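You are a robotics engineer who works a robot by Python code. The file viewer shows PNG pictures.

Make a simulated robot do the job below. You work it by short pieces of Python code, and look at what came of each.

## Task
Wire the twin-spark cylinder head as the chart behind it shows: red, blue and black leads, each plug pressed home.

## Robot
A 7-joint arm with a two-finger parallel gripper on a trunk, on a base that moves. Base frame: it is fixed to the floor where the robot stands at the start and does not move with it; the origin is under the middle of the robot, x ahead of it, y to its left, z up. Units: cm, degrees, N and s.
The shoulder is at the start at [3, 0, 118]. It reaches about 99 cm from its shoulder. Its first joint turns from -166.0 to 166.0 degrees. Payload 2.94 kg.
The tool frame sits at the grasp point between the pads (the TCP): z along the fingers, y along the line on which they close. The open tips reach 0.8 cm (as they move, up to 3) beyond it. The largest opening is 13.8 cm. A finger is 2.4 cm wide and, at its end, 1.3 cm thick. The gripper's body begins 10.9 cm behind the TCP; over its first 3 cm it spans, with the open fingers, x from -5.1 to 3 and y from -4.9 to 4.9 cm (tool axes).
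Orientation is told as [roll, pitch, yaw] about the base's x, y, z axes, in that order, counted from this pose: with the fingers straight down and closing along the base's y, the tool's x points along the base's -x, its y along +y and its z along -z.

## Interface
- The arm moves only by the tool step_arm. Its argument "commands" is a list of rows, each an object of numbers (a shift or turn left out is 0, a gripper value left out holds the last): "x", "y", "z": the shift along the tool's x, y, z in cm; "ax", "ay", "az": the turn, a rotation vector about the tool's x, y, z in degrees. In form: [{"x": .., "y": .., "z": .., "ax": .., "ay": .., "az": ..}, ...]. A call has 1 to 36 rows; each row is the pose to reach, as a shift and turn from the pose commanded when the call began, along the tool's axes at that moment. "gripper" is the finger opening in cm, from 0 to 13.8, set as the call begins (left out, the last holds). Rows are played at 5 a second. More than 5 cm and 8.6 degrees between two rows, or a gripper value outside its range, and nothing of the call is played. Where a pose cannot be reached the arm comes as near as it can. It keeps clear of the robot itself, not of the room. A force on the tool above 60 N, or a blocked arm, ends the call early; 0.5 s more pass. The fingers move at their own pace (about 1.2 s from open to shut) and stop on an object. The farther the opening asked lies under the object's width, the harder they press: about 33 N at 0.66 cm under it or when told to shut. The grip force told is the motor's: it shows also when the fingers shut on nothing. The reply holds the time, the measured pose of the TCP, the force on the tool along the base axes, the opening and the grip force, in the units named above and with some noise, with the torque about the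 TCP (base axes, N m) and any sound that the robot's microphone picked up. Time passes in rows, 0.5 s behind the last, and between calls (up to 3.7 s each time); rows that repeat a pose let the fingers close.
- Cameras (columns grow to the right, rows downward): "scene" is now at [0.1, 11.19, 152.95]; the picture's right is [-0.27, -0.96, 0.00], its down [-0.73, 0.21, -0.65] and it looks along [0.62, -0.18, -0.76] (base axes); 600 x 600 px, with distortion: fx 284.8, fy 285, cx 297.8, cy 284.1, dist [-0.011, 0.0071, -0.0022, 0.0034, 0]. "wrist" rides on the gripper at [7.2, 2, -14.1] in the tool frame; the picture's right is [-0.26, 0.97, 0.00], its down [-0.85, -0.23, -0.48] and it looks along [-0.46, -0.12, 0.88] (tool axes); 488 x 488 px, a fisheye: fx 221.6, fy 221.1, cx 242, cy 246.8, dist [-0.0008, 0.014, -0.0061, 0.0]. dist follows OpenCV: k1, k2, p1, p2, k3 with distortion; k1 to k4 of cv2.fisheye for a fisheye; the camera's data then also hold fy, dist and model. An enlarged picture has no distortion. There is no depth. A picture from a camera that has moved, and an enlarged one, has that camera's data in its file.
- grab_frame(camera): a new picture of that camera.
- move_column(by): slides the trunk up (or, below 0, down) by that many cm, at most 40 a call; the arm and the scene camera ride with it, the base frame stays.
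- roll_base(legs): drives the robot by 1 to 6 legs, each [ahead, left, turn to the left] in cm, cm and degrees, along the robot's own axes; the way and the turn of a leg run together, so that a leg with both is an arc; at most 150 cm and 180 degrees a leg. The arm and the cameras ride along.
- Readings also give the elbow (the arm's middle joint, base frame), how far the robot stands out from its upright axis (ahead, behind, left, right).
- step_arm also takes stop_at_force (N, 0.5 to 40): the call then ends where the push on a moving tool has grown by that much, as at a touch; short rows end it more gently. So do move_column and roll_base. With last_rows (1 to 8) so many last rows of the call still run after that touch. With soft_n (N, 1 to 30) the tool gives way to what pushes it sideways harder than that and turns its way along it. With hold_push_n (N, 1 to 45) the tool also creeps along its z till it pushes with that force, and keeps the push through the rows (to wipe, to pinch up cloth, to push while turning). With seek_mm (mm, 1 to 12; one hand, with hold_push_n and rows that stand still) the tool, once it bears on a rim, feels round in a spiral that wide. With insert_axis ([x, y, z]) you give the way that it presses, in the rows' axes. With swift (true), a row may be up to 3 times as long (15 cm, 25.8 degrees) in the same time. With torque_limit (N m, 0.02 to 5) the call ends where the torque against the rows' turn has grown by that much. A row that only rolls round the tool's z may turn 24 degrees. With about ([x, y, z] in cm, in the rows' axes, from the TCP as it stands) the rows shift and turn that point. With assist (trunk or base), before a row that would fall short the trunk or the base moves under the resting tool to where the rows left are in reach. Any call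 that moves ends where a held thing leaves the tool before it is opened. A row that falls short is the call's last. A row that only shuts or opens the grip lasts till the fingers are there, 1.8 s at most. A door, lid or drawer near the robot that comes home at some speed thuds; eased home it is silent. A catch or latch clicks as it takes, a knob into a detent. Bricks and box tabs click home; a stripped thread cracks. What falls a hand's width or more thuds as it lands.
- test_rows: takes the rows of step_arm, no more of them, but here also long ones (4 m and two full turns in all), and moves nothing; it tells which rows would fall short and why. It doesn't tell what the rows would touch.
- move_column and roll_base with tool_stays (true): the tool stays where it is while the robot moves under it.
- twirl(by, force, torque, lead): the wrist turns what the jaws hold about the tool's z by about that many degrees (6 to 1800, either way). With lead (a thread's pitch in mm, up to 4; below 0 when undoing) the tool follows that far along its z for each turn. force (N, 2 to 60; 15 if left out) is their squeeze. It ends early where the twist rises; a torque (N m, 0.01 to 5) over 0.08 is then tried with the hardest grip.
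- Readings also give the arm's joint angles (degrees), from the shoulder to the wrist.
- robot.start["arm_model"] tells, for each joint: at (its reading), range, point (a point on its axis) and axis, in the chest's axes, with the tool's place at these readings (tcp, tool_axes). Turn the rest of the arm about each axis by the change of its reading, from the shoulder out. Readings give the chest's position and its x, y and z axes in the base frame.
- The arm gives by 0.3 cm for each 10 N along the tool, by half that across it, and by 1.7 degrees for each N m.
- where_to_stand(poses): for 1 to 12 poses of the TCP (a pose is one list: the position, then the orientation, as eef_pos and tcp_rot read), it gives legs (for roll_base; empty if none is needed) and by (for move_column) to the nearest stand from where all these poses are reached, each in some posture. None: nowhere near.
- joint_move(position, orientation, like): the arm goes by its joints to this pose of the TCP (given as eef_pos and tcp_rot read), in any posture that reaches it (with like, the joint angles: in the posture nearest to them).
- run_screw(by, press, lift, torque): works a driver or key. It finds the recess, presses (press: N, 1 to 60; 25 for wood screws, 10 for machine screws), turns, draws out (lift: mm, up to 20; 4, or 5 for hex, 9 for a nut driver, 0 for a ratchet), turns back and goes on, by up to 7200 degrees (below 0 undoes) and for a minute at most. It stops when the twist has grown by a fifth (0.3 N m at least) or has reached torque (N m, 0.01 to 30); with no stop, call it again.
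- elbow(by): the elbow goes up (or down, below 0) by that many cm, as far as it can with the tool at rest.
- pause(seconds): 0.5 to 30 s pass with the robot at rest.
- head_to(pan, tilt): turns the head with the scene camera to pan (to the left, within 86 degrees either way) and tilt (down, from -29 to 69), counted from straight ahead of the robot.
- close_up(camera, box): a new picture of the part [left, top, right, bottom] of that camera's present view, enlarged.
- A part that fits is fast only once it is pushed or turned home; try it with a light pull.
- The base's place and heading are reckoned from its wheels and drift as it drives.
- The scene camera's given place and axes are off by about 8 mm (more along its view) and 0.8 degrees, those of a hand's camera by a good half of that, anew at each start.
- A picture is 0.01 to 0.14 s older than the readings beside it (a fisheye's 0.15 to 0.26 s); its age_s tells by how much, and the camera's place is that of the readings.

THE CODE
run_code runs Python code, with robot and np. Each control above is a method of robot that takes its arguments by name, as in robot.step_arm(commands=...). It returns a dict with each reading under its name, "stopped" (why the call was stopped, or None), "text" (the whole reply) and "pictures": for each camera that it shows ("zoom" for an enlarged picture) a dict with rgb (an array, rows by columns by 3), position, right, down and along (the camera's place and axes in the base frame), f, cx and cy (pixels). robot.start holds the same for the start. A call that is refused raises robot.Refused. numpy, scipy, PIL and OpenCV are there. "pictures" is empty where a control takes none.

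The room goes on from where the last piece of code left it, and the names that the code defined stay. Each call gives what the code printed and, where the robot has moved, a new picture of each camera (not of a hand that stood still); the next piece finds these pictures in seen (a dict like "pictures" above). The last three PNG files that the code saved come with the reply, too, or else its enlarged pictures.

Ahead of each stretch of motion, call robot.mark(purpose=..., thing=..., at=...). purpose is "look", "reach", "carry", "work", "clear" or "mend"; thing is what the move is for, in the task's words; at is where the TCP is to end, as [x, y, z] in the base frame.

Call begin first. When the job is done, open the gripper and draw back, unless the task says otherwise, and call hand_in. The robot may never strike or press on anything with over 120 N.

Request:
begin()

```text
The code runs in /workdir/runs/start0.
clock: 0.0
eef_pos: [23.27, -26.75, 113.17]
tcp_rot: [0.0, 0.0, 0.1]
wrist_force: [-0.5, 0.0, -0.4]
ft_torque: [0.03, -0.02, -0.03]
finger_gap: 13.82
finger_force: 0.1
joint angles: [15.9, -4.6, -35.2, 122.2, -3.0, 61.6, -49.6]
elbow: [2.52, -1.84, 153.94]
trunk travel left (down, up): [-40.0, 5.4]
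robot x, y, heading: [-0.09, 0.15, 0.1]
stands out: [28.3, 28.3, 28.3, 36.0]
chest position: [-0.04, -0.03, 118.0]
chest axes: [[1.0, 0.0, 0.0], [0.0, 1.0, 0.0], [0.0, 0.0, 1.0]]
head pan, tilt: [-15.9, 49.6]
at 0 s; pictures: scene, wrist
```

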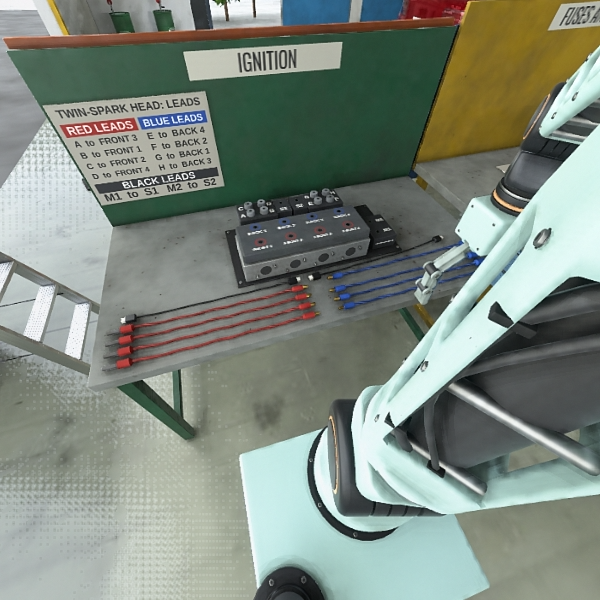

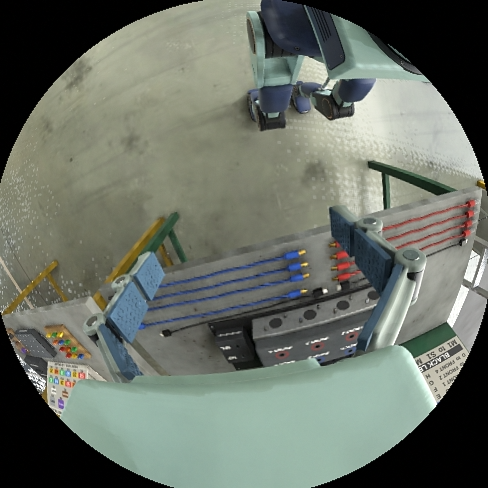

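```python
from PIL import Image
import cv2, json
print(robot.start.keys())
print({k:v for k,v in robot.start.items() if k not in('pictures',)})
for k,p in robot.start['pictures'].items():
    print(k,{a:b for a,b in p.items() if a!='rgb'})
def save(p,name,scale=1):
    im=Image.fromarray(np.asarray(p['rgb']).astype(np.uint8))
    if scale!=1: im=im.resize((int(im.width*scale),int(im.height*scale)),Image.LANCZOS)
    im.save(name)
Z={}
for n,box in dict(chart=[35,80,235,220],head=[215,160,405,310],ends=[265,250,385,330]).items():
    r=robot.close_up(camera='scene',box=box)
    Z[n]=r['pictures']['zoom']; save(Z[n],n+'.png')
    print({a:b for a,b in Z[n].items() if a!='rgb'}, Z[n]['rgb'].shape)
```

```text
dict_keys(['stopped', 'text', 'clock', 'eef_pos', 'tcp_rot', 'wrist_force', 'ft_torque', 'finger_gap', 'finger_force', 'joint angles', 'elbow', 'trunk travel left (down, up)', 'robot x, y, heading', 'stands out', 'chest position', 'chest axes', 'head pan, tilt', 'pictures', 'arm_model'])
{'stopped': None, 'text': 'clock: 0.0\neef_pos: [23.27, -26.75, 113.17]\ntcp_rot: [0.0, 0.0, 0.1]\nwrist_force: [-0.5, 0.0, -0.4]\nft_torque: [0.03, -0.02, -0.03]\nfinger_gap: 13.82\nfinger_force: 0.1\njoint angles: [15.9, -4.6, -35.2, 122.2, -3.0, 61.6, -49.6]\nelbow: [2.52, -1.84, 153.94]\ntrunk travel left (down, up): [-40.0, 5.4]\nrobot x, y, heading: [-0.09, 0.15, 0.1]\nstands out: [28.3, 28.3, 28.3, 36.0]\nchest position: [-0.04, -0.03, 118.0]\nchest axes: [[1.0, 0.0, 0.0], [0.0, 1.0, 0.0], [0.0, 0.0, 1.0]]\nhead pan, tilt: [-15.9, 49.6]', 'clock': 0.0, 'eef_pos': [23.27, -26.75, 113.17], 'tcp_rot': [0.0, 0.0, 0.1], 'wrist_force': [-0.5, 0.0, -0.4], 'ft_torque': [0.03, -0.02, -0.03], 'finger_gap': 13.82, 'finger_force': 0.1, 'joint angles': [15.9, -4.6, -35.2, 122.2, -3.0, 61.6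, -49.6], 'elbow': [2.52, -1.84, 153.94], 'trunk travel left (down, up)': [-40.0, 5.4], 'robot x, y, heading': [-0.09, 0.15, 0.1], 'stands out': [28.3, 28.3, 28.3, 36.0], 'chest position': [-0.04, -0.03, 118.0], 'chest axes': [[1.0, 0.0, 0.0], [0.0, 1.0, 0.0], [0.0, 0.0, 1.0]], 'head pan, tilt': [-15.9, 49.6], 'arm_model': {'at': [15.92, -4.56, -35.21, 122.17, -2.98, 61.59, -49.62], 'range': [[-164.0, 164.0], [-84.0, 118.0], [-147.0, 147.0], [2.0, 147.0], [-164.0, 164.0], [-115.0, 115.0], [-172.0, 172.0]], 'point': [[3.0, 0.0, -14.0], [3.0, 0.0, 0.0], [2.18, 0.23, 10.77], [2.39, -1.88, 36.11], [9.69, -10.73, 33.78], [23.25, -26.68, 22.46], [23.25, -26.68, 15.46]], 'axis': [[0.0, 0.0, -1.0], [0.2743, 0.9616, 0.0], [-0.0764, 0.0218, 0.9968], [0.7768, 0.6281, 0.0458], [0.5698, -0.67, -0.4758], [0.7618, 0.6478, 0.0001], [0.0, 0.0001, -1.0]], 'slides': [False, False, False, False, False, False, False], 'tcp': [23.25, -26.68, -4.74], 'tool_axes': [[-1.0, 0.0, 0.0], [0.0, 1.0, 0.0001], [0.0, 0.0001, -1.0]]}}
scene {'position': array([1.0000e-01, 1.1190e+01, 1.5295e+02]), 'right': array([-0.2741, -0.9617,  0.    ]), 'down': array([-0.732 ,  0.2086, -0.6486]), 'along': array([ 0.6237, -0.1778, -0.7612]), 'f': 284.8, 'cx': 297.8, 'cy': 284.1, 'fy': 285.0, 'dist': array([-0.011 ,  0.0071, -0.0022,  0.0034,  0.    ]), 'model': 'radial', 'age_s': 0.097}
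wrist {'position': array([ 15.92, -24.7 , 127.38]), 'right': array([2.612e-01, 9.653e-01, 7.000e-04]), 'down': array([ 0.8486, -0.23  ,  0.4764]), 'along': array([ 0.4601, -0.1238, -0.8792]), 'f': 221.6, 'cx': 242.0, 'cy': 246.8, 'fy': 221.1, 'dist': array([-0.0008,  0.014 , -0.0061,  0.    ]), 'model': 'fisheye', 'age_s': 0.187}
{'position': array([1.0000e-01, 1.1190e+01, 1.5295e+02]), 'right': array([-0.2741, -0.9617,  0.    ]), 'down': array([-0.732 ,  0.2086, -0.6486]), 'along': array([ 0.6237, -0.1778, -0.7612]), 'f': 840.8, 'cx': 785.8, 'cy': 696.3, 'age_s': 0.097} (600, 600, 3)
{'position': array([1.0000e-01, 1.1190e+01, 1.5295e+02]), 'right': array([-0.2741, -0.9617,  0.    ]), 'down': array([-0.732 ,  0.2086, -0.6486]), 'along': array([ 0.6237, -0.1778, -0.7612]), 'f': 898.0, 'cx': 262.5, 'cy': 454.5, 'age_s': 0.097} (600, 600, 3)
{'position': array([1.0000e-01, 1.1190e+01, 1.5295e+02]), 'right': array([-0.2741, -0.9617,  0.    ]), 'down': array([-0.732 ,  0.2086, -0.6486]), 'along': array([ 0.6237, -0.1778, -0.7612]), 'f': 1424.5, 'cx': 164.5, 'cy': 270.1, 'age_s': 0.097} (600, 600, 3)
at 0 s; pictures: chart.png, head.png, ends.png
```

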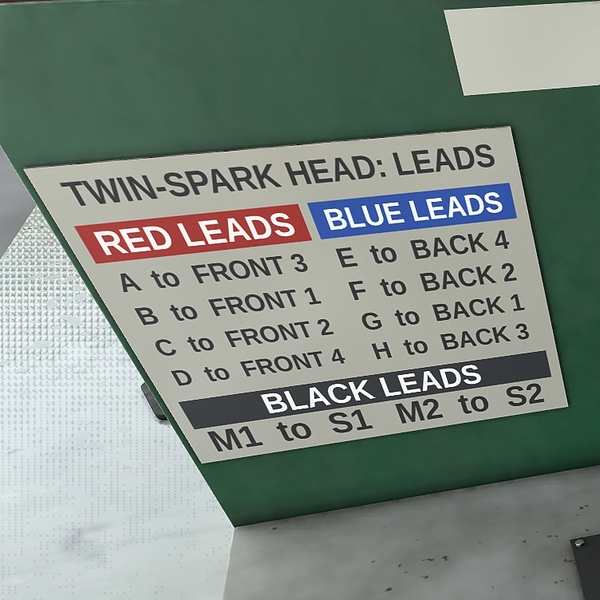

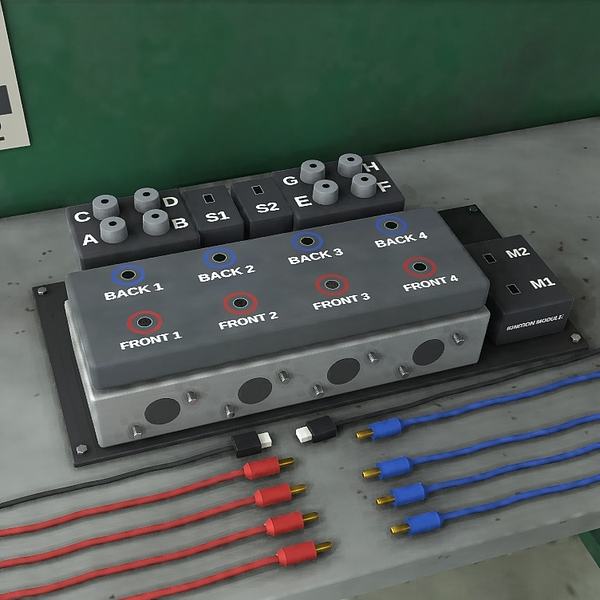

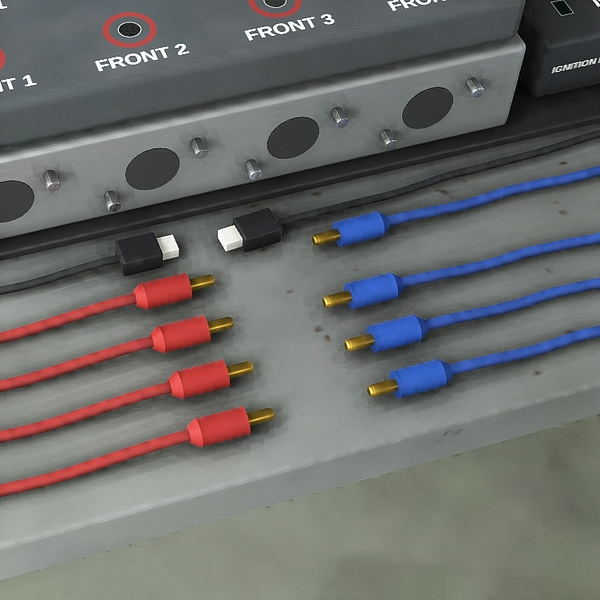

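```python
for n,box in dict(left=[90,290,190,390],right=[400,210,500,310],coil=[230,170,340,260]).items():
    r=robot.close_up(camera='scene',box=box)
    Z[n]=r['pictures']['zoom']; save(Z[n],n+'.png')
    print({a:b for a,b in Z[n].items() if a!='rgb'}, Z[n]['rgb'].shape)
```

```text
{'position': array([1.0000e-01, 1.1190e+01, 1.5295e+02]), 'right': array([-0.2741, -0.9617,  0.    ]), 'down': array([-0.732 ,  0.2086, -0.6486]), 'along': array([ 0.6237, -0.1778, -0.7612]), 'f': 1668.9, 'cx': 1235.1, 'cy': -32.5, 'age_s': 0.097} (600, 600, 3)
{'position': array([1.0000e-01, 1.1190e+01, 1.5295e+02]), 'right': array([-0.2741, -0.9617,  0.    ]), 'down': array([-0.732 ,  0.2086, -0.6486]), 'along': array([ 0.6237, -0.1778, -0.7612]), 'f': 1709.0, 'cx': -610.6, 'cy': 442.6, 'age_s': 0.097} (600, 600, 3)
{'position': array([1.0000e-01, 1.1190e+01, 1.5295e+02]), 'right': array([-0.2741, -0.9617,  0.    ]), 'down': array([-0.732 ,  0.2086, -0.6486]), 'along': array([ 0.6237, -0.1778, -0.7612]), 'f': 1549.6, 'cx': 370.5, 'cy': 675.9, 'age_s': 0.097} (600, 600, 3)
at 0 s; pictures: left.png, right.png, coil.png
```

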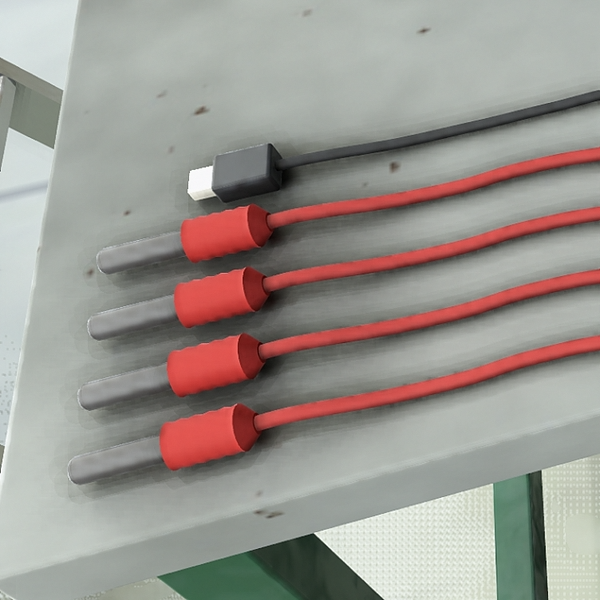

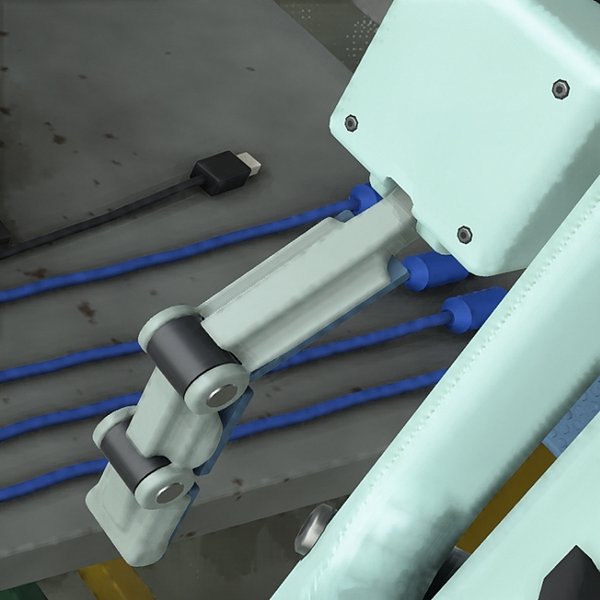

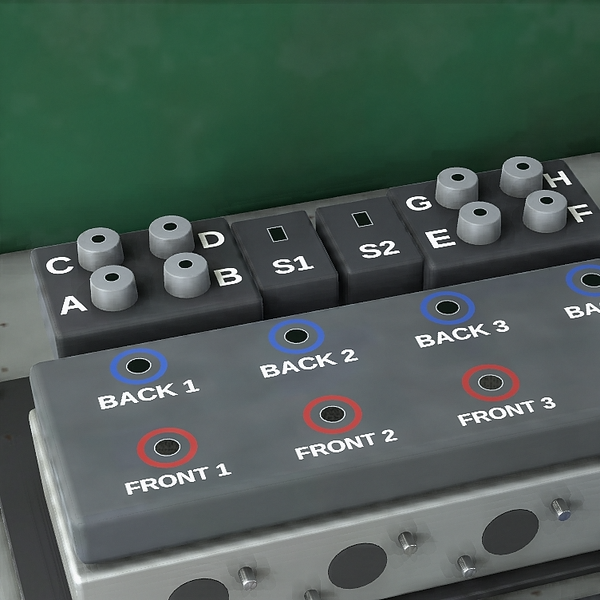

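```python
for n,box in dict(wmid=[260,230,380,350],wl=[110,250,250,390],wr=[388,170,488,270]).items():
    r=robot.close_up(camera='wrist',box=box)
    Z[n]=r['pictures']['zoom']; save(Z[n],n+'.png')
    print({a:b for a,b in Z[n].items() if a!='rgb'}, Z[n]['rgb'].shape)
```

```text
{'position': array([ 15.92, -24.7 , 127.38]), 'right': array([2.612e-01, 9.653e-01, 7.000e-04]), 'down': array([ 0.8486, -0.23  ,  0.4764]), 'along': array([ 0.4601, -0.1238, -0.8792]), 'f': 693.8, 'cx': -56.8, 'cy': 70.2, 'age_s': 0.187} (488, 488, 3)
{'position': array([ 15.92, -24.7 , 127.38]), 'right': array([2.612e-01, 9.653e-01, 7.000e-04]), 'down': array([ 0.8486, -0.23  ,  0.4764]), 'along': array([ 0.4601, -0.1238, -0.8792]), 'f': 562.4, 'cx': 460.3, 'cy': -8.4, 'age_s': 0.187} (488, 488, 3)
{'position': array([ 15.92, -24.7 , 127.38]), 'right': array([2.612e-01, 9.653e-01, 7.000e-04]), 'down': array([ 0.8486, -0.23  ,  0.4764]), 'along': array([ 0.4601, -0.1238, -0.8792]), 'f': 209.3, 'cx': 39.1, 'cy': 448.6, 'age_s': 0.187} (488, 488, 3)
at 0 s; pictures: wmid.png, wl.png, wr.png
```

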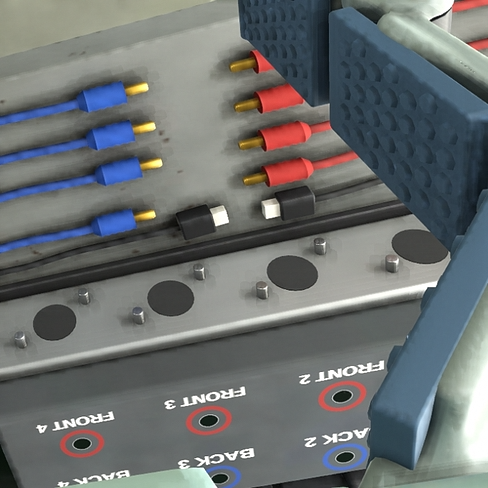

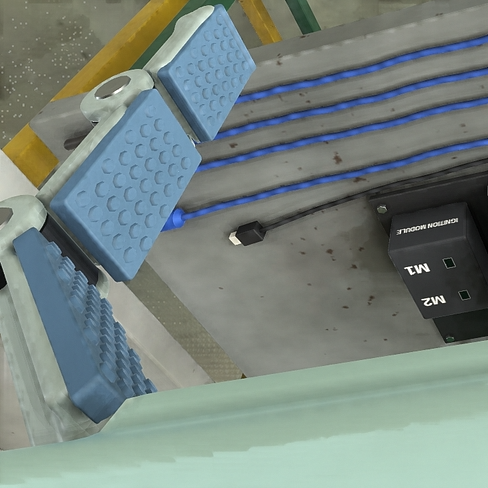

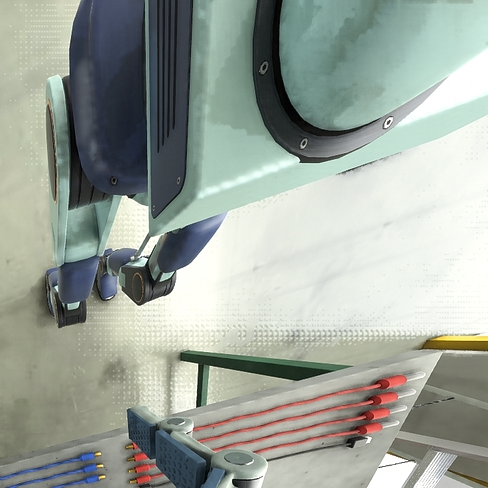

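```python
from scipy.spatial.transform import Rotation as Rot
from scipy.optimize import least_squares
np.set_printoptions(precision=2,suppress=True,linewidth=150)
def camR(p): return np.array([p['right'],p['down'],p['along']],float).T
def ray(p,u,v):
    fx=p['f'];fy=p.get('fy',fx)
    m=p.get('model')
    if m is None or p.get('dist') is None:
        d=np.array([(u-p['cx'])/fx,(v-p['cy'])/fy,1.])
    else:
        K=np.array([[fx,0,p['cx']],[0,fy,p['cy']],[0,0,1.]])
        pt=np.array([[[u,v]]],float)
        if m=='fisheye': q=cv2.fisheye.undistortPoints(pt,K,np.array(p['dist'],float))[0,0]
        else: q=cv2.undistortPoints(pt,K,np.array(p['dist'],float))[0,0]
        d=np.array([q[0],q[1],1.])
    d=camR(p)@d
    return np.array(p['position'],float),d/np.linalg.norm(d)
def proj(p,X):
    X=np.atleast_2d(np.array(X,float))
    c=(X-np.array(p['position']))@camR(p)
    fx=p['f'];fy=p.get('fy',fx);m=p.get('model')
    if m is None: 
        o=np.c_[c[:,0]/c[:,2]*fx+p['cx'],c[:,1]/c[:,2]*fy+p['cy']]
    elif m=='fisheye':
        r=np.hypot(c[:,0],c[:,1]);th=np.arctan2(r,c[:,2]);k=p['dist']
        td=th*(1+k[0]*th**2+k[1]*th**4+k[2]*th**6+k[3]*th**8)
        o=np.c_[c[:,0]/r*td*fx+p['cx'],c[:,1]/r*td*fy+p['cy']]
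    else:
        K=np.array([[fx,0,p['cx']],[0,fy,p['cy']],[0,0,1.]])
        o=cv2.projectPoints(c,np.zeros(3),np.zeros(3),K,np.array(p['dist'],float))[0][:,0]
    return o if len(o)>1 else o[0]
def tri(*rays):
    A=np.zeros((3,3));b=np.zeros(3)
    for o,d in rays:
        M=np.eye(3)-np.outer(d,d);A+=M;b+=M@o
    X=np.linalg.solve(A,b)
    return X,[round(float(np.linalg.norm(np.cross(X-o,d))),2) for o,d in rays]
def onz(p,u,v,z):
    o,d=ray(p,u,v);return o+d*(z-o[2])/d[2]
H=Z['head'];W=Z['wmid'];E=Z['ends']
for n,a,b in [('F2',(240,302),(342,396)),('F3',(331,284),(209,420)),('F4',(419,266),(82,443)),('B2',(218,257),(345,457)),('B3',(306,241),(220,478))]:
    print(n,tri(ray(H,*a),ray(W,*b)))
for n,a,b in [('b1',(314,240),(157,214)),('b2',(324,302),(161,162)),('b3',(346,345),(155,127)),('b4',(369,391),(147,87)),('r1',(214,279),(244,181)),('r2',(233,322),(238,146)),('r3',(253,366),(234,106)),('r4',(274,413),(230,67))]:
    print(n,tri(ray(E,*a),ray(W,*b)))
print('M1',tri(ray(H,513,289),ray(Z['wl'],449,263)),'M2',tri(ray(H,490,258),ray(Z['wl'],464,295)))
```

```text
F2 (array([71.86, -6.79, 91.06]), [0.0, 0.0])
F3 (array([ 72.56, -17.22,  90.69]), [0.06, 0.06])
F4 (array([ 73.34, -27.89,  90.33]), [0.1, 0.1])
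B2 (array([80.17, -6.48, 90.98]), [0.06, 0.06])
B3 (array([ 80.65, -16.97,  90.78]), [0.13, 0.13])
b1 (array([ 60.56, -16.86,  78.84]), [0.05, 0.05])
b2 (array([ 55.37, -15.76,  78.39]), [0.12, 0.12])
b3 (array([ 51.46, -15.86,  78.55]), [0.1, 0.1])
b4 (array([ 47.56, -15.99,  78.45]), [0.17, 0.17])
r1 (array([58.95, -9.09, 78.86]), [0.14, 0.14])
r2 (array([55.24, -9.28, 78.61]), [0.13, 0.13])
r3 (array([51.15, -9.36, 78.77]), [0.27, 0.27])
r4 (array([47.24, -9.46, 78.9 ]), [0.24, 0.24])
M1 (array([ 75.04, -42.04,  82.73]), [0.21, 0.21]) M2 (array([ 81.01, -41.73,  83.09]), [0.23, 0.23])
at 0 s; pictures: none, as the robot has not moved
```

```python
S0=robot.start['pictures']['scene'];W0=robot.start['pictures']['wrist']
for n,uv in dict(fl=(88,385),bl=(113,227),br=(412,177),fr=(440,297)).items(): print(n,onz(S0,*uv,77.6))
L=Z['left']
for n,uv in dict(k_tip=(190,184),k_back=(278,165),r1tip=(98,262),r1sh=(186,241),r1back=(270,222),r2tip=(89,328),r2sh=(178,306),r2back=(267,285),r3tip=(80,398),r3back=(262,350),r4tip=(69,472),r4sh=(164,447),r4back=(257,424)).items(): print(n,onz(L,*uv,78.7))
for n,uv in dict(r4tip=(274,413),r4sh=(246,421),r4back=(188,435),b4tip=(369,391),b4sh=(395,384),b4back=(451,369),k1tip=(178,245),k1sh=(158,250),k1b=(116,258),k2tip=(220,240),k2sh=(240,234),k2b=(280,223)).items(): print(n,onz(E,*uv,78.7))
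Rr=Z['right']
for n,uv in dict(ktip=(258,162),kb=(197,180),b1b=(350,203),b2b=(400,277),b3b=(445,317)).items(): print(n,onz(Rr,*uv,78.7))
for n,uv in dict(F1=(144,321),F2=(240,302),F3=(331,284),F4=(419,266),B1=(127,274),B2=(218,257),B3=(306,241),B4=(390,225),c1=(65,272),c2=(436,207),c3=(488,280),c4=(93,368)).items(): print(n,onz(H,*uv,90.7))
for n,uv in dict(p1=(33,283),p2=(74,467),p3=(596,352),p4=(476,204)).items(): print(n,onz(H,*uv,78.5))
C=Z['coil']
for z in (86,88,90):
  print(z)
  for n,uv in dict(A=(113,277),B=(186,264),C=(98,239),D=(170,226),E=(480,212),F=(546,200),G=(457,177),H=(522,166),S1=(276,233),S2=(361,219)).items(): print(n,onz(C,*uv,z),end=' ')
  print()
r=robot.close_up(camera='scene',box=[360,205,410,255]);Z['M']=r['pictures']['zoom'];save(Z['M'],'M.png')
r=robot.close_up(camera='scene',box=[235,190,295,250]);Z['cl']=r['pictures']['zoom'];save(Z['cl'],'cl.png')
r=robot.close_up(camera='scene',box=[285,262,335,312]);Z['pl']=r['pictures']['zoom'];save(Z['pl'],'pl.png')
```

```text
fl [42.94 57.85 77.6 ]
bl [113.57  60.2   77.6 ]
br [114.71 -81.84  77.6 ]
fr [ 43.32 -50.47  77.6 ]
k_tip [61.62 50.85 78.7 ]
k_back [61.62 46.49 78.7 ]
r1tip [57.87 54.8  78.7 ]
r1sh [57.96 50.64 78.7 ]
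r1back [57.99 46.6  78.7 ]
r2tip [53.96 54.66 78.7 ]
r2sh [54.06 50.58 78.7 ]
r2back [54.11 46.42 78.7 ]
r3tip [50.05 54.5  78.7 ]
r3back [50.35 46.34 78.7 ]
r4tip [46.17 54.41 78.7 ]
r4sh [46.28 50.32 78.7 ]
r4back [46.31 46.23 78.7 ]
r4tip [47.65 -9.55 78.7 ]
r4sh [47.56 -7.66 78.7 ]
r4back [47.55 -3.86 78.7 ]
b4tip [ 47.6  -15.93  78.7 ]
b4sh [ 47.66 -17.73  78.7 ]
b4back [ 47.78 -21.66  78.7 ]
k1tip [62.89 -7.68 78.7 ]
k1sh [62.82 -6.22 78.7 ]
k1b [62.91 -3.24 78.7 ]
k2tip [ 62.53 -10.63  78.7 ]
k2sh [ 62.68 -12.14  78.7 ]
k2b [ 62.9  -15.17  78.7 ]
ktip [ 68.66 -68.29  78.7 ]
kb [ 68.19 -63.37  78.7 ]
b1b [ 63.49 -71.63  78.7 ]
b2b [ 56.72 -70.33  78.7 ]
b3b [ 52.98 -70.72  78.7 ]
F1 [72.08  3.52 90.7 ]
F2 [72.28 -6.89 90.7 ]
F3 [ 72.47 -17.18  90.7 ]
F4 [ 72.76 -27.57  90.7 ]
B1 [80.25  3.83 90.7 ]
B2 [80.44 -6.52 90.7 ]
B3 [ 80.55 -16.91  90.7 ]
B4 [ 80.79 -27.25  90.7 ]
c1 [82.46 10.33 90.7 ]
c2 [ 82.66 -33.82  90.7 ]
c3 [ 68.42 -33.88  90.7 ]
c4 [66.56  9.73 90.7 ]
p1 [97.47 14.48 78.5 ]
p2 [64.96 13.8  78.5 ]
p3 [ 65.7  -49.35  78.5 ]
p4 [ 97.96 -48.42  78.5 ]
86
A [96.73  3.11 86.  ] B [96.85 -2.31 86.  ] C [101.77   3.38  86.  ] D [101.97  -2.12  86.  ] E [ 97.33 -25.2   86.  ] F [ 97.48 -30.6   86.  ] G [102.4  -25.01  86.  ] H [102.49 -30.42  86.  ] S1 [98.89 -9.6  86.  ] S2 [ 98.91 -16.23  86.  ] 
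88
A [93.84  3.35 88.  ] B [93.96 -1.91 88.  ] C [98.74  3.61 88.  ] D [98.93 -1.73 88.  ] E [ 94.42 -24.11  88.  ] F [ 94.57 -29.35  88.  ] G [ 99.35 -23.92  88.  ] H [ 99.43 -29.18  88.  ] S1 [95.93 -8.97 88.  ] S2 [ 95.96 -15.41  88.  ] 
90
A [90.96  3.6  90.  ] B [91.07 -1.51 90.  ] C [95.7   3.84 90.  ] D [95.88 -1.33 90.  ] E [ 91.52 -23.03  90.  ] F [ 91.66 -28.1   90.  ] G [ 96.29 -22.84  90.  ] H [ 96.38 -27.94  90.  ] S1 [92.98 -8.35 90.  ] S2 [ 93.01 -14.59  90.  ]
at 0 s; pictures: M.png, cl.png, pl.png
```

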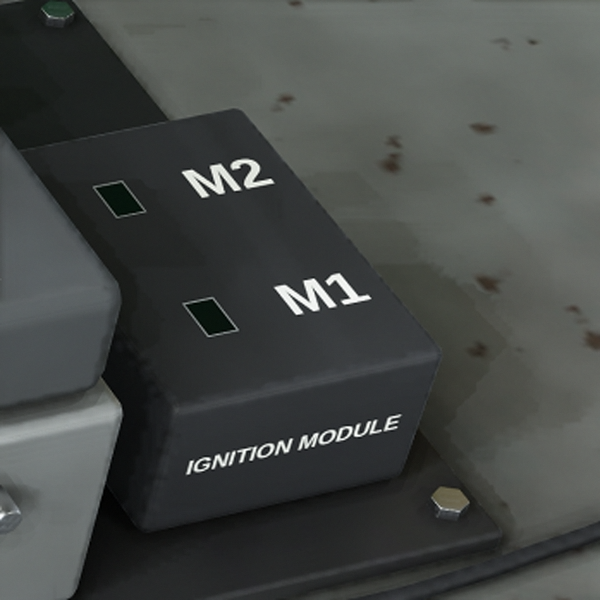

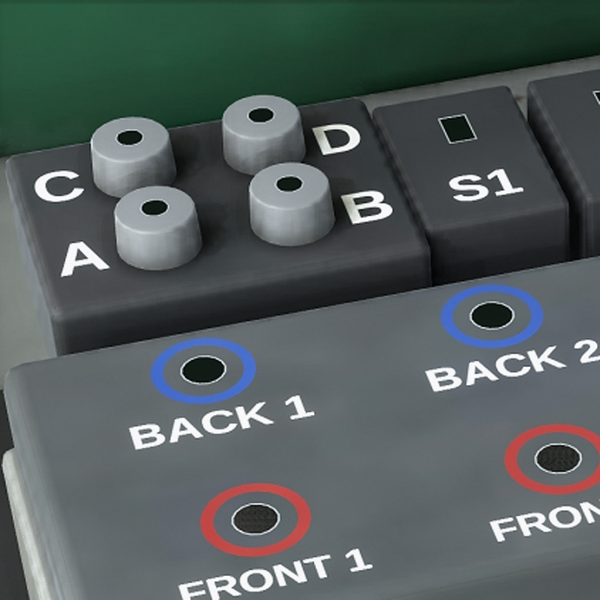

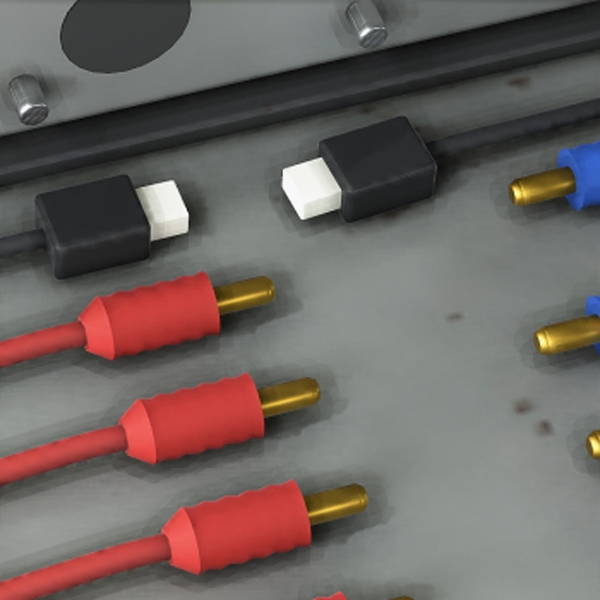

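```python
import time
for z in (100,102,104):
    print(z,onz(S0,240,455,z),onz(S0,490,587,z),onz(S0,325,429,z),onz(S0,380,470,z))
r=robot.close_up(camera='wrist',box=[230,0,400,170]);save(r['pictures']['zoom'],'body.png');Z['body']=r['pictures']['zoom']
save(W0,'w0.png',2)
R0=np.diag([-1.,1,-1])
def R_from_rpy(rpy): return Rot.from_euler('xyz',rpy,degrees=True).as_matrix()@R0
def rpy_from_R(R): return Rot.from_matrix(R@R0.T).as_euler('xyz',degrees=True)
def R_plug(p,up,th):
    # tool frame with plug axis p = sin(th)*x+cos(th)*z ; 'up' is the direction (perp to p) on the camera side
    p=np.array(p,float);p/=np.linalg.norm(p);u=np.array(up,float);u-=p*(u@p);u/=np.linalg.norm(u)
    t=np.radians(th);z=np.cos(t)*p-np.sin(t)*u;x=np.sin(t)*p+np.cos(t)*u
    return np.array([x,np.cross(z,x),z]).T
def pose(P,R): return [float(a) for a in P]+[float(a) for a in rpy_from_R(R)]
for nm,P,R in [('S1 lean+y',[91,-6.5,95],R_plug([0,0,-1],[0,1,0],35)),('S1 lean-y',[91,-9.5,95],R_plug([0,0,-1],[0,-1,0],35)),('C lean-x',[93,4,96],R_plug([0,0,-1],[-1,0,0],35)),('pick r1',[59,-4,80.5],R_plug([0,-1,0],[0,0,1],35))]:
    print(nm,pose(P,R),robot.where_to_stand(poses=[pose(P,R)])['text'])
```

```text
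100 [ 10.99  17.91 100.  ] [-12.3  -10.65 100.  ] [ 10.93   3.31 100.  ] [  2.96  -3.   100.  ]
102 [ 10.58  17.65 102.  ] [-11.83  -9.82 102.  ] [ 10.52   3.61 102.  ] [  2.85  -2.46 102.  ]
104 [ 10.17  17.4  104.  ] [-11.36  -9.   104.  ] [ 10.11   3.91 104.  ] [  2.74  -1.93 104.  ]
S1 lean+y [91.0, -6.5, 95.0, 0.0, -34.999999999999986, -90.0] legs: [[45.0, -7.5, 0.0]]
by: -30.0
S1 lean-y [91.0, -9.5, 95.0, 0.0, -34.999999999999986, 90.0] legs: [[30.0, -22.5, 0.0]]
by: 0.0
C lean-x [93.0, 4.0, 96.0, 0.0, -35.0, 0.0] legs: [[22.5, 0.0, 0.0]]
by: 0.0
pick r1 [59.0, -4.0, 80.5, 0.0, 55.000000000000014, 90.0] legs: [[7.5, 0.0, 0.0]]
by: 0.0
at 0 s; pictures: scene, wrist, body.png, w0.png
```

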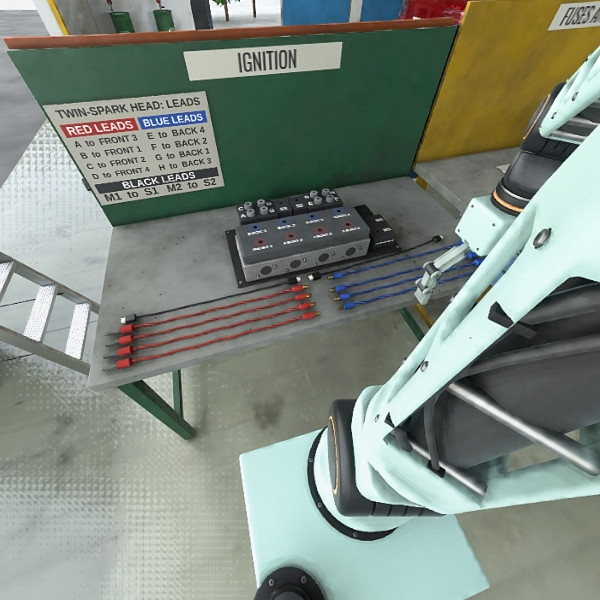

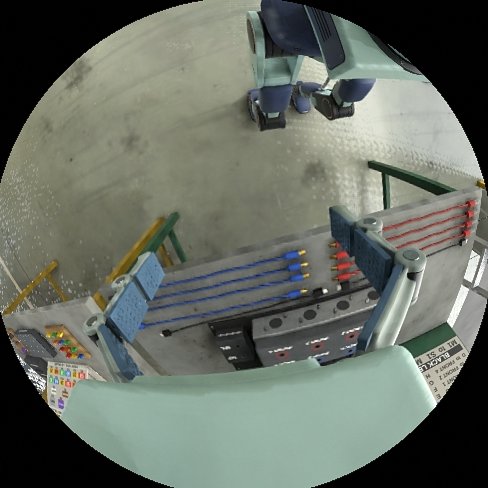

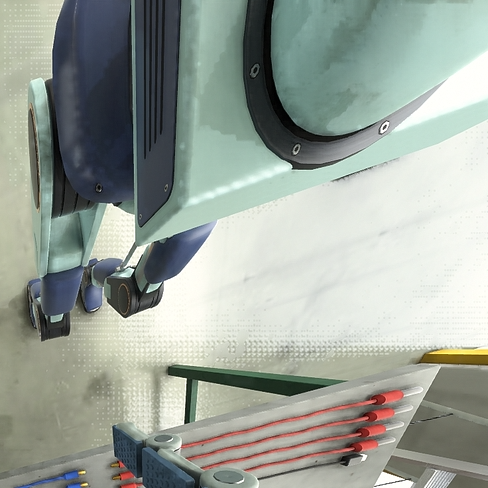

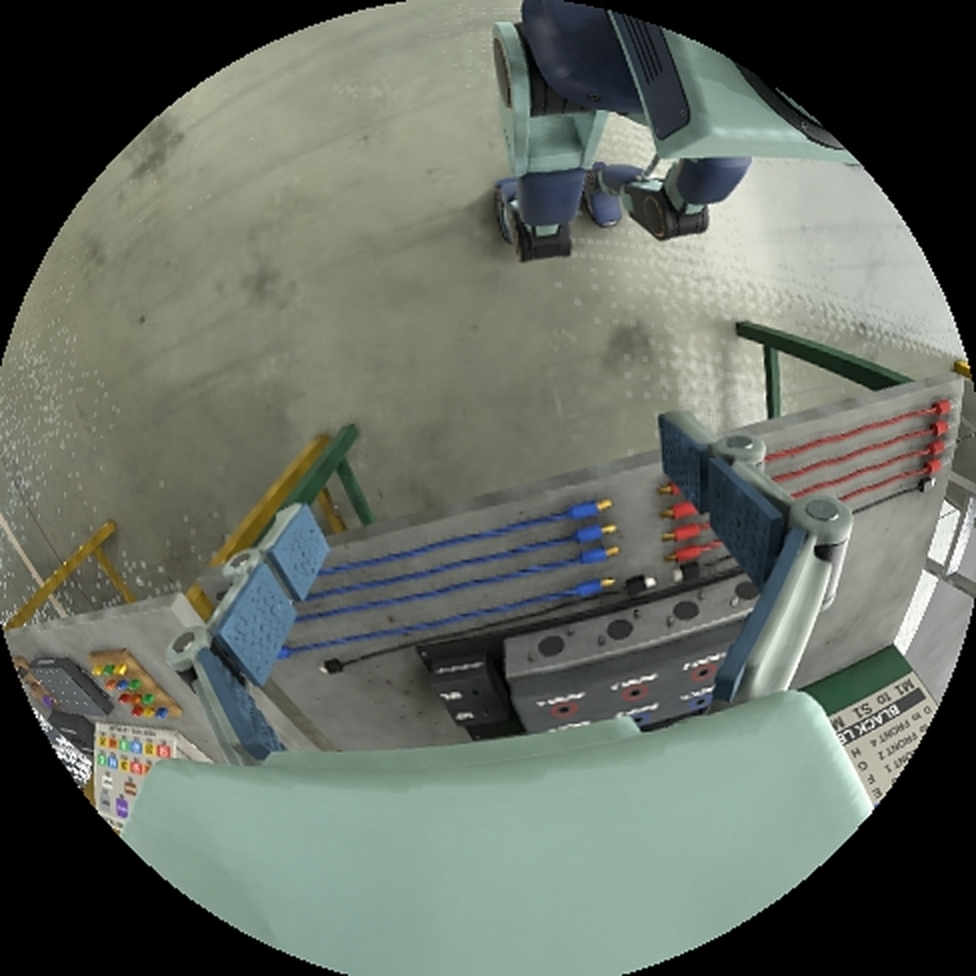

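```python
AM=robot.start['arm_model']
q0=np.array(AM['at']);PT=np.array(AM['point']);AX=np.array(AM['axis']);AX/=np.linalg.norm(AX,axis=1)[:,None];RNG=np.array(AM['range'])
TC0=np.array(AM['tcp']);TA0=np.array(AM['tool_axes']).T
def rod(a,t):
    K=np.array([[0,-a[2],a[1]],[a[2],0,-a[0]],[-a[1],a[0],0]]);return np.eye(3)+np.sin(t)*K+(1-np.cos(t))*K@K
def fk(q,full=False):
    R=np.eye(3);t=np.zeros(3);pts=[];axs=[]
    for i in range(7):
        pts.append(R@PT[i]+t);axs.append(R@AX[i])
        Ri=rod(AX[i],np.radians(q[i]-q0[i]));ti=PT[i]-Ri@PT[i]
        t=R@ti+t;R=R@Ri
    P=R@TC0+t;Rt=R@TA0
    return (P,Rt,np.array(pts),np.array(axs)) if full else (P,Rt)
def ik(P,R,q,it=100,bias=0.0):
    q=np.array(q,float)
    for k in range(it):
        p,r,pts,axs=fk(q,True)
        e=np.r_[P-p,20*Rot.from_matrix(R@r.T).as_rotvec()]
        J=np.r_[np.cross(axs,p-pts).T,20*axs.T]
        Ji=J.T@np.linalg.inv(J@J.T+0.3*np.eye(6))
        dq=Ji@e
        if bias and k<it-8:
            mid=RNG.mean(1);hf=(RNG[:,1]-RNG[:,0])/2;s=(q-mid)/hf
            dq+=(np.eye(7)-Ji@J)@(-bias*s**7)
        m=np.abs(dq).max()
        if m>0.3:dq*=0.3/m
        q=np.clip(q+np.degrees(dq),RNG[:,0],RNG[:,1])
        if not bias and np.linalg.norm(e)<0.01:break
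    return q,np.linalg.norm(e)
def best(P,R,chest,n=10):
    rs=np.random.RandomState(0);out=[]
    for k in range(n):
        qi=q0 if k==0 else np.array([rs.uniform(-90,90),rs.uniform(0,60),rs.uniform(-60,60),rs.uniform(40,120),rs.uniform(-120,120),rs.uniform(-100,100),rs.uniform(-150,150)])
        q,e=ik(np.array(P)-chest,R,qi,60,0.3)
        if e<0.2: out.append((np.minimum(q-RNG[:,0],RNG[:,1]-q).min(),q))
    out.sort(key=lambda a:-a[0]);return out
th=35
def pk(P,p):
    R=R_plug(p,[0,0,1],th);return np.array(P)-2*R[:,2],R
def ins(P,l):
    R=R_plug([0,0,-1],l,th);return np.array(P)+[0,0,5]-2*R[:,2],R
T={'r1':pk([59,-5,79],[0,-1,0]),'r4':pk([47.5,-5,79],[0,-1,0]),'b1':pk([60,-19,79],[0,1,0]),'b4':pk([47.5,-19,79],[0,1,0]),
'kLout':pk([61.6,48,79],[0,1,0]),'kRout':pk([68,-65,79],[0,-1,0]),'greyL':pk([62,35,79],[-.5,.85,0]),'greyR':pk([63,-58,79],[-.5,-.85,0]),
'S1+':ins([91,-8,90],[0,1,0]),'S1-':ins([91,-8,90],[0,-1,0]),'S2+':ins([91,-14.5,90],[0,1,0]),'M1-':ins([75,-42,83],[0,-1,0]),'M2-':ins([81,-42,83],[0,-1,0]),'C':ins([94,4,92],[-1,0,0]),'H':ins([94,-28,92],[-1,0,0]),'F2':ins([72,-7,91],[-1,0,0])}
for ch in ([24,-12,118],[27,-12,118]):
    print(ch)
    for n,(P,R) in T.items():
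        o=best(P,R,np.array(ch));print(' ',n,[(round(m),np.round(q)) for m,q in o[:1]])
```

```text
[24, -12, 118]
  r1 [(44, array([-38.,  66.,   6., 103., -47.,  67.,  -5.]))]
  r4 [(31, array([-95.,  78., -40., 116.,  23.,  51., -50.]))]
  b1 [(46, array([ 35.,  67.,  -9., 101.,  50.,  69.,   5.]))]
  b4 [(31, array([ 31.,  70., -26., 116.,  57.,  73., -20.]))]
  kLout [(45, array([-28.,  73.,  24.,  91., 118.,  27.,   4.]))]
  kRout [(40, array([  8.,  78., -37.,  90., -90.,  18., -14.]))]
  greyL [(45, array([-21.,  73.,  12.,  81.,  60.,  52.,  35.]))]
  greyR [(44, array([ 18.,  74., -14.,  80., -56.,  52., -37.]))]
  S1+ [(39, array([-31.,  68., -33.,  50.,  -3.,  76., 106.]))]
  S1- [(47, array([ 34.,  70.,  52.,  59., -14.,  68., -92.]))]
  S2+ [(46, array([-27.,  65., -32.,  57.,  -6.,  69., 103.]))]
  M1- [(31, array([  54.,   73.,   25.,   50.,    2.,   84., -132.]))]
  M2- []
  C [(52, array([  13.,   49.,   45.,   95.,   94.,  -37., -100.]))]
  H [(52, array([  7.,  41., -14.,  95.,  63.,  20., -71.]))]
  F2 [(4, array([ 36.,  24.,  50., 143.,  54., -27., -52.]))]
[27, -12, 118]
  r1 [(40, array([-39.,  66.,   9., 107., -48.,  66.,  -0.]))]
  r4 [(28, array([-99.,  77., -38., 119.,  25.,  51., -49.]))]
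  b1 [(42, array([ 35.,  67., -12., 105.,  51.,  69.,  -1.]))]
  b4 [(28, array([ 32.,  70., -28., 119.,  57.,  72., -24.]))]
  kLout [(37, array([-34.,  70.,  19.,  95., 127.,  32.,   1.]))]
  kRout [(41, array([   9.,   77.,  -36.,   96., -106.,   19.,    1.]))]
  greyL [(46, array([-20.,  72.,  14.,  87.,  62.,  48.,  31.]))]
  greyR [(46, array([ 18.,  72., -16.,  87., -58.,  48., -33.]))]
  S1+ [(45, array([-36.,  64., -36.,  62.,  -2.,  70., 106.]))]
  S1- [(51, array([ 39.,  67.,  54.,  69., -15.,  63., -90.]))]
  S2+ [(51, array([-31.,  60., -34.,  68.,  -6.,  64., 104.]))]
  M1- [(35, array([  60.,   70.,   29.,   59.,   -2.,   80., -132.]))]
  M2- [(26, array([  50.,   78.,   26.,   37.,    1.,   89., -130.]))]
  C [(45, array([ 14.,  46.,  45., 102.,  91., -36., -93.]))]
  H [(45, array([ 11.,  37., -10., 102.,  66.,  17., -78.]))]
  F2 []
at 0 s; pictures: none, as the robot has not moved
```

```python
def ony(p,u,v,y):
    o,d=ray(p,u,v);return o+d*(y-o[1])/d[1]
print('left foot',onz(S0,187,435,2),onz(W0,370,164,2),'right foot',onz(W0,175,213,2))
for n,uv in dict(kneeR=(272,129),thighR=(275,86),hipR=(290,55),chestc=(331,77),footR=(256,118),footL=(302,112),kneeL=(338,119)).items():
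    o,d=ray(W0,*uv);print(n,[np.round(o+d*(z-o[2])/d[2],0) for z in (90,75,60,45,0)])
for ch in ([22,-16,118],[22,-16,112]):
    print(ch)
    for n,(P,R) in T.items():
        o=best(P,R,np.array(ch),6);print(' ',n,[(round(m),np.round(q)) for m,q in o[:1]])
```

```text
left foot [46.42 53.77  2.  ] [45.93 49.2   2.  ] right foot [ 47.82 -75.99   2.  ]
kneeR [array([ 16., -20.,  90.]), array([ 16., -18.,  75.]), array([ 16., -16.,  60.]), array([ 16., -13.,  45.]), array([15., -7.,  0.])]
thighR [array([  9., -17.,  90.]), array([  6., -14.,  75.]), array([  3., -11.,  60.]), array([ 0., -8., 45.]), array([-9.,  1.,  0.])]
hipR [array([  4., -13.,  90.]), array([-1., -9., 75.]), array([-6., -4., 60.]), array([-11.,   0.,  45.]), array([-26.,  14.,   0.])]
chestc [array([ 8., -7., 90.]), array([ 5., -0., 75.]), array([ 2.,  7., 60.]), array([-1., 14., 45.]), array([-10.,  34.,   0.])]
footR [array([ 13., -22.,  90.]), array([ 12., -20.,  75.]), array([ 11., -19.,  60.]), array([ 10., -18.,  45.]), array([  7., -14.,   0.])]
footL [array([ 14., -14.,  90.]), array([ 13., -10.,  75.]), array([12., -5., 60.]), array([11., -1., 45.]), array([ 9., 12.,  0.])]
kneeL [array([16., -8., 90.]), array([16., -1., 75.]), array([16.,  6., 60.]), array([16., 12., 45.]), array([16., 33.,  0.])]
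[22, -16, 118]
  r1 [(46, array([-46.,  68.,   0.,  94., -38.,  69., -13.]))]
  r4 [(39, array([-94.,  78., -41., 108.,  21.,  57., -48.]))]
  b1 [(44, array([ 30.,  67.,  -9., 103.,  55.,  68.,   4.]))]
  b4 [(27, array([ 25.,  69., -25., 120.,  63.,  72., -20.]))]
  kLout [(45, array([-52.,  73.,  -6.,  80., 119.,  42.,  33.]))]
  kRout [(42, array([  6.,  76., -32.,  91., -84.,  22., -19.]))]
  greyL [(41, array([-24.,  77.,  12.,  71.,  58.,  54.,  43.]))]
  greyR [(44, array([ 14.,  74., -13.,  80., -53.,  55., -36.]))]
  S1+ [(27, array([-25.,  76., -18.,  29., -15.,  88., 110.]))]
  S1- [(46, array([ 28.,  72.,  51.,  53., -14.,  69., -90.]))]
  S2+ [(38, array([-26.,  71., -31.,  43.,  -5.,  77., 104.]))]
  M1- [(36, array([  54.,   71.,   30.,   55.,   -1.,   79., -127.]))]
  M2- [(22, array([  42.,   83.,   19.,   26.,    9.,   93., -127.]))]
  C [(60, array([-49.,  52., -43.,  87.,  50.,  22., -14.]))]
  H [(54, array([  0.,  42., -17.,  93.,  61.,  20., -64.]))]
  F2 [(9, array([-12.,  19.,   5., 138.,  44., -16., -30.]))]
[22, -16, 112]
  r1 [(44, array([-46.,  60.,   0.,  99., -37.,  71., -15.]))]
  r4 [(33, array([-97.,  72., -47., 114.,  19.,  60., -52.]))]
  b1 [(39, array([ 28.,  58., -11., 108.,  54.,  71.,   7.]))]
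  b4 [(22, array([ 23.,  59., -28., 125.,  59.,  74., -16.]))]
  kLout [(49, array([-28.,  69.,  28.,  86., 105.,  19.,  21.]))]
  kRout [(50, array([  8.,  66., -30.,  97., -86.,  25., -25.]))]
  greyL [(49, array([-24.,  69.,  12.,  76.,  57.,  55.,  45.]))]
  greyR [(53, array([ 14.,  65., -12.,  85., -54.,  57., -38.]))]
  S1+ [(21, array([-28.,  75., -39.,  25.,   3.,  94., 103.]))]
  S1- [(41, array([ 27.,  67.,  51.,  51., -11.,  74., -88.]))]
  S2+ [(32, array([-29.,  68., -41.,  41.,   3.,  83.,  98.]))]
  M1- [(32, array([  54.,   65.,   29.,   56.,    2.,   83., -126.]))]
  M2- [(19, array([  42.,   77.,   21.,   29.,    8.,   96., -124.]))]
  C [(61, array([-52.,  48., -48.,  86.,  45.,  29.,  -9.]))]
  H [(55, array([ -6.,  38., -27.,  92.,  55.,  27., -55.]))]
  F2 [(10, array([-62.,  13., -49., 137.,  39.,   1., -22.]))]
at 0 s; pictures: none, as the robot has not moved
```

```python
def zoom(cam,box,name=None):
    p=robot.close_up(camera=cam,box=[float(b) for b in box])['pictures']['zoom']
    if name: save(p,name+'.png');Z[name]=p
    return p
Z['s0_cr']=zoom('scene',[285,180,345,240])
Z['s0_hl']=zoom('scene',[245,210,305,270]);Z['s0_hr']=zoom('scene',[300,200,360,260])
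robot.mark(purpose='reach',thing='black lead',at=[47.3,-41.8,113.2])
r=robot.roll_base(legs=[[24,-15,0]])
print(r['text'])
```

```text
clock: 2.1
eef_pos: [47.19, -41.93, 113.3]
tcp_rot: [0.0, -0.1, -0.3]
wrist_force: [-0.2, 0.1, 0.7]
ft_torque: [-0.03, -0.02, -0.02]
finger_gap: 13.82
finger_force: 0.0
joint angles: [15.9, -4.5, -35.2, 122.1, -3.0, 61.6, -49.6]
elbow: [26.46, -17.35, 154.07]
trunk travel left (down, up): [-40.0, 5.4]
robot x, y, heading: [24.33, -15.24, -0.2]
stands out: [28.3, 28.3, 28.3, 36.0]
chest position: [24.06, -15.17, 117.96]
chest axes: [[1.0, -0.0052, 0.0003], [0.0052, 1.0, -0.0002], [-0.0003, 0.0002, 1.0]]
head pan, tilt: [-15.9, 49.6]
at 2 s; pictures: scene, wrist, 020_zoom.png, 021_zoom.png, 022_zoom.png
```

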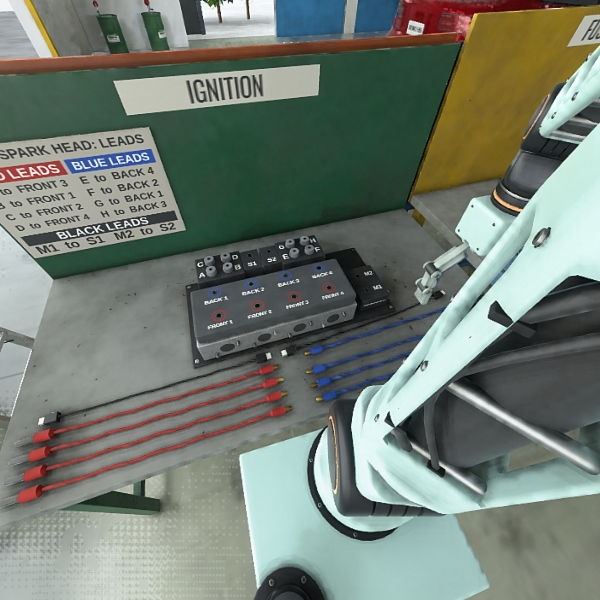

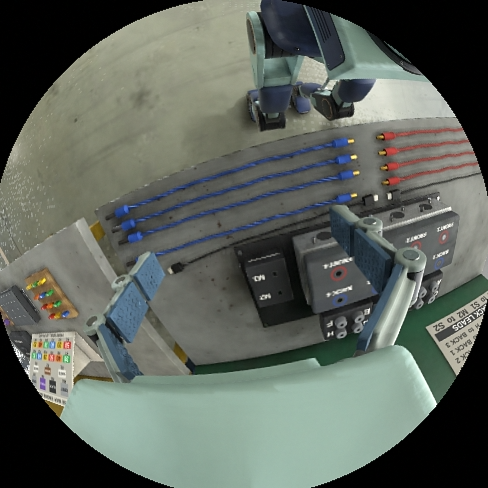

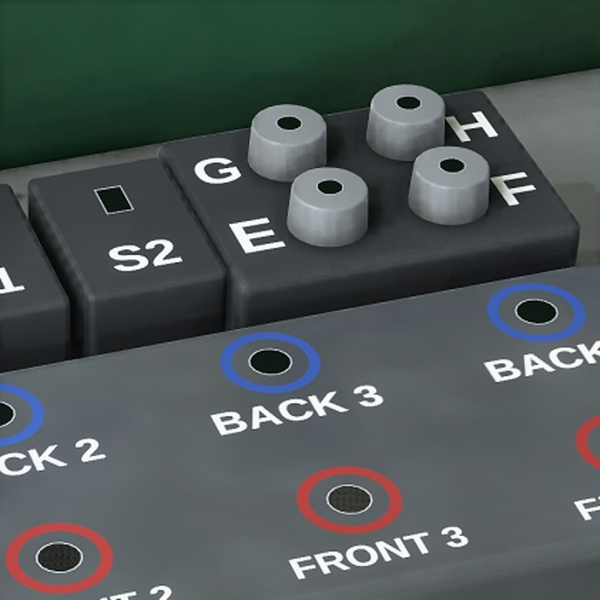

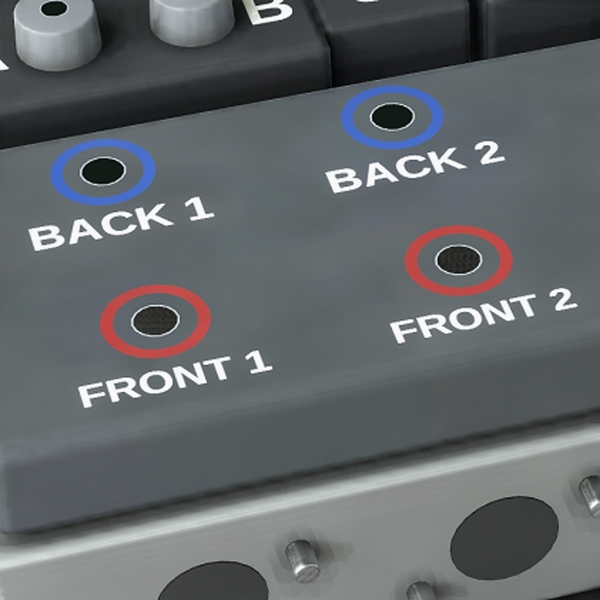

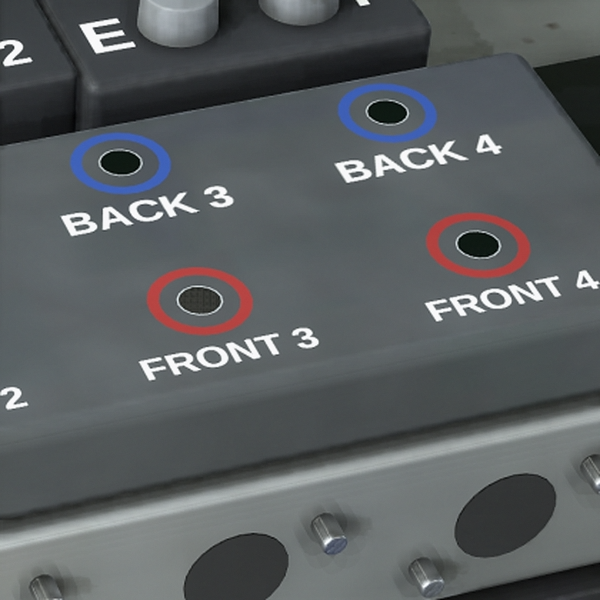

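```python
S1p=seen['scene'];W1p=seen['wrist']
def zoom_at(cam,X,half,name=None,full=None):
    p=full or seen[cam];u,v=proj(p,X);n=p['rgb'].shape[0]
    u=min(max(u,half),n-half);v=min(max(v,half),n-half)
    return zoom(cam,[u-half,v-half,u+half,v+half],name)
Z['s1_a']=zoom('scene',[185,235,285,335]);Z['s1_b']=zoom('scene',[255,220,355,320]);Z['s1_c']=zoom('scene',[320,245,420,345])
Z['w1_a']=zoom('wrist',[230,235,360,365]);Z['w1_b']=zoom('wrist',[380,200,480,320]);Z['w1_c']=zoom('wrist',[110,195,210,295])
def montage(ps,name,cols=2):
    ims=[np.asarray(p['rgb']) if isinstance(p,dict) else p for p in ps]
    h=max(i.shape[0] for i in ims);w=max(i.shape[1] for i in ims);rows=(len(ims)+cols-1)//cols
    M=np.zeros((h*rows,w*cols,3),np.uint8)
    for k,i in enumerate(ims): M[k//cols*h:k//cols*h+i.shape[0],k%cols*w:k%cols*w+i.shape[1]]=i
    Image.fromarray(M).save(name+'.png')
montage([Z['s1_a'],Z['s1_b']],'m1');montage([Z['w1_a'],Z['w1_b']],'m2');montage([Z['s1_c'],Z['w1_c']],'m3')
print(S1p['position'],W1p['position'])
```

```text
[ 24.17  -3.97 152.95] [ 39.77 -39.95 127.34]
at 2 s; pictures: m1.png, m2.png, m3.png
```

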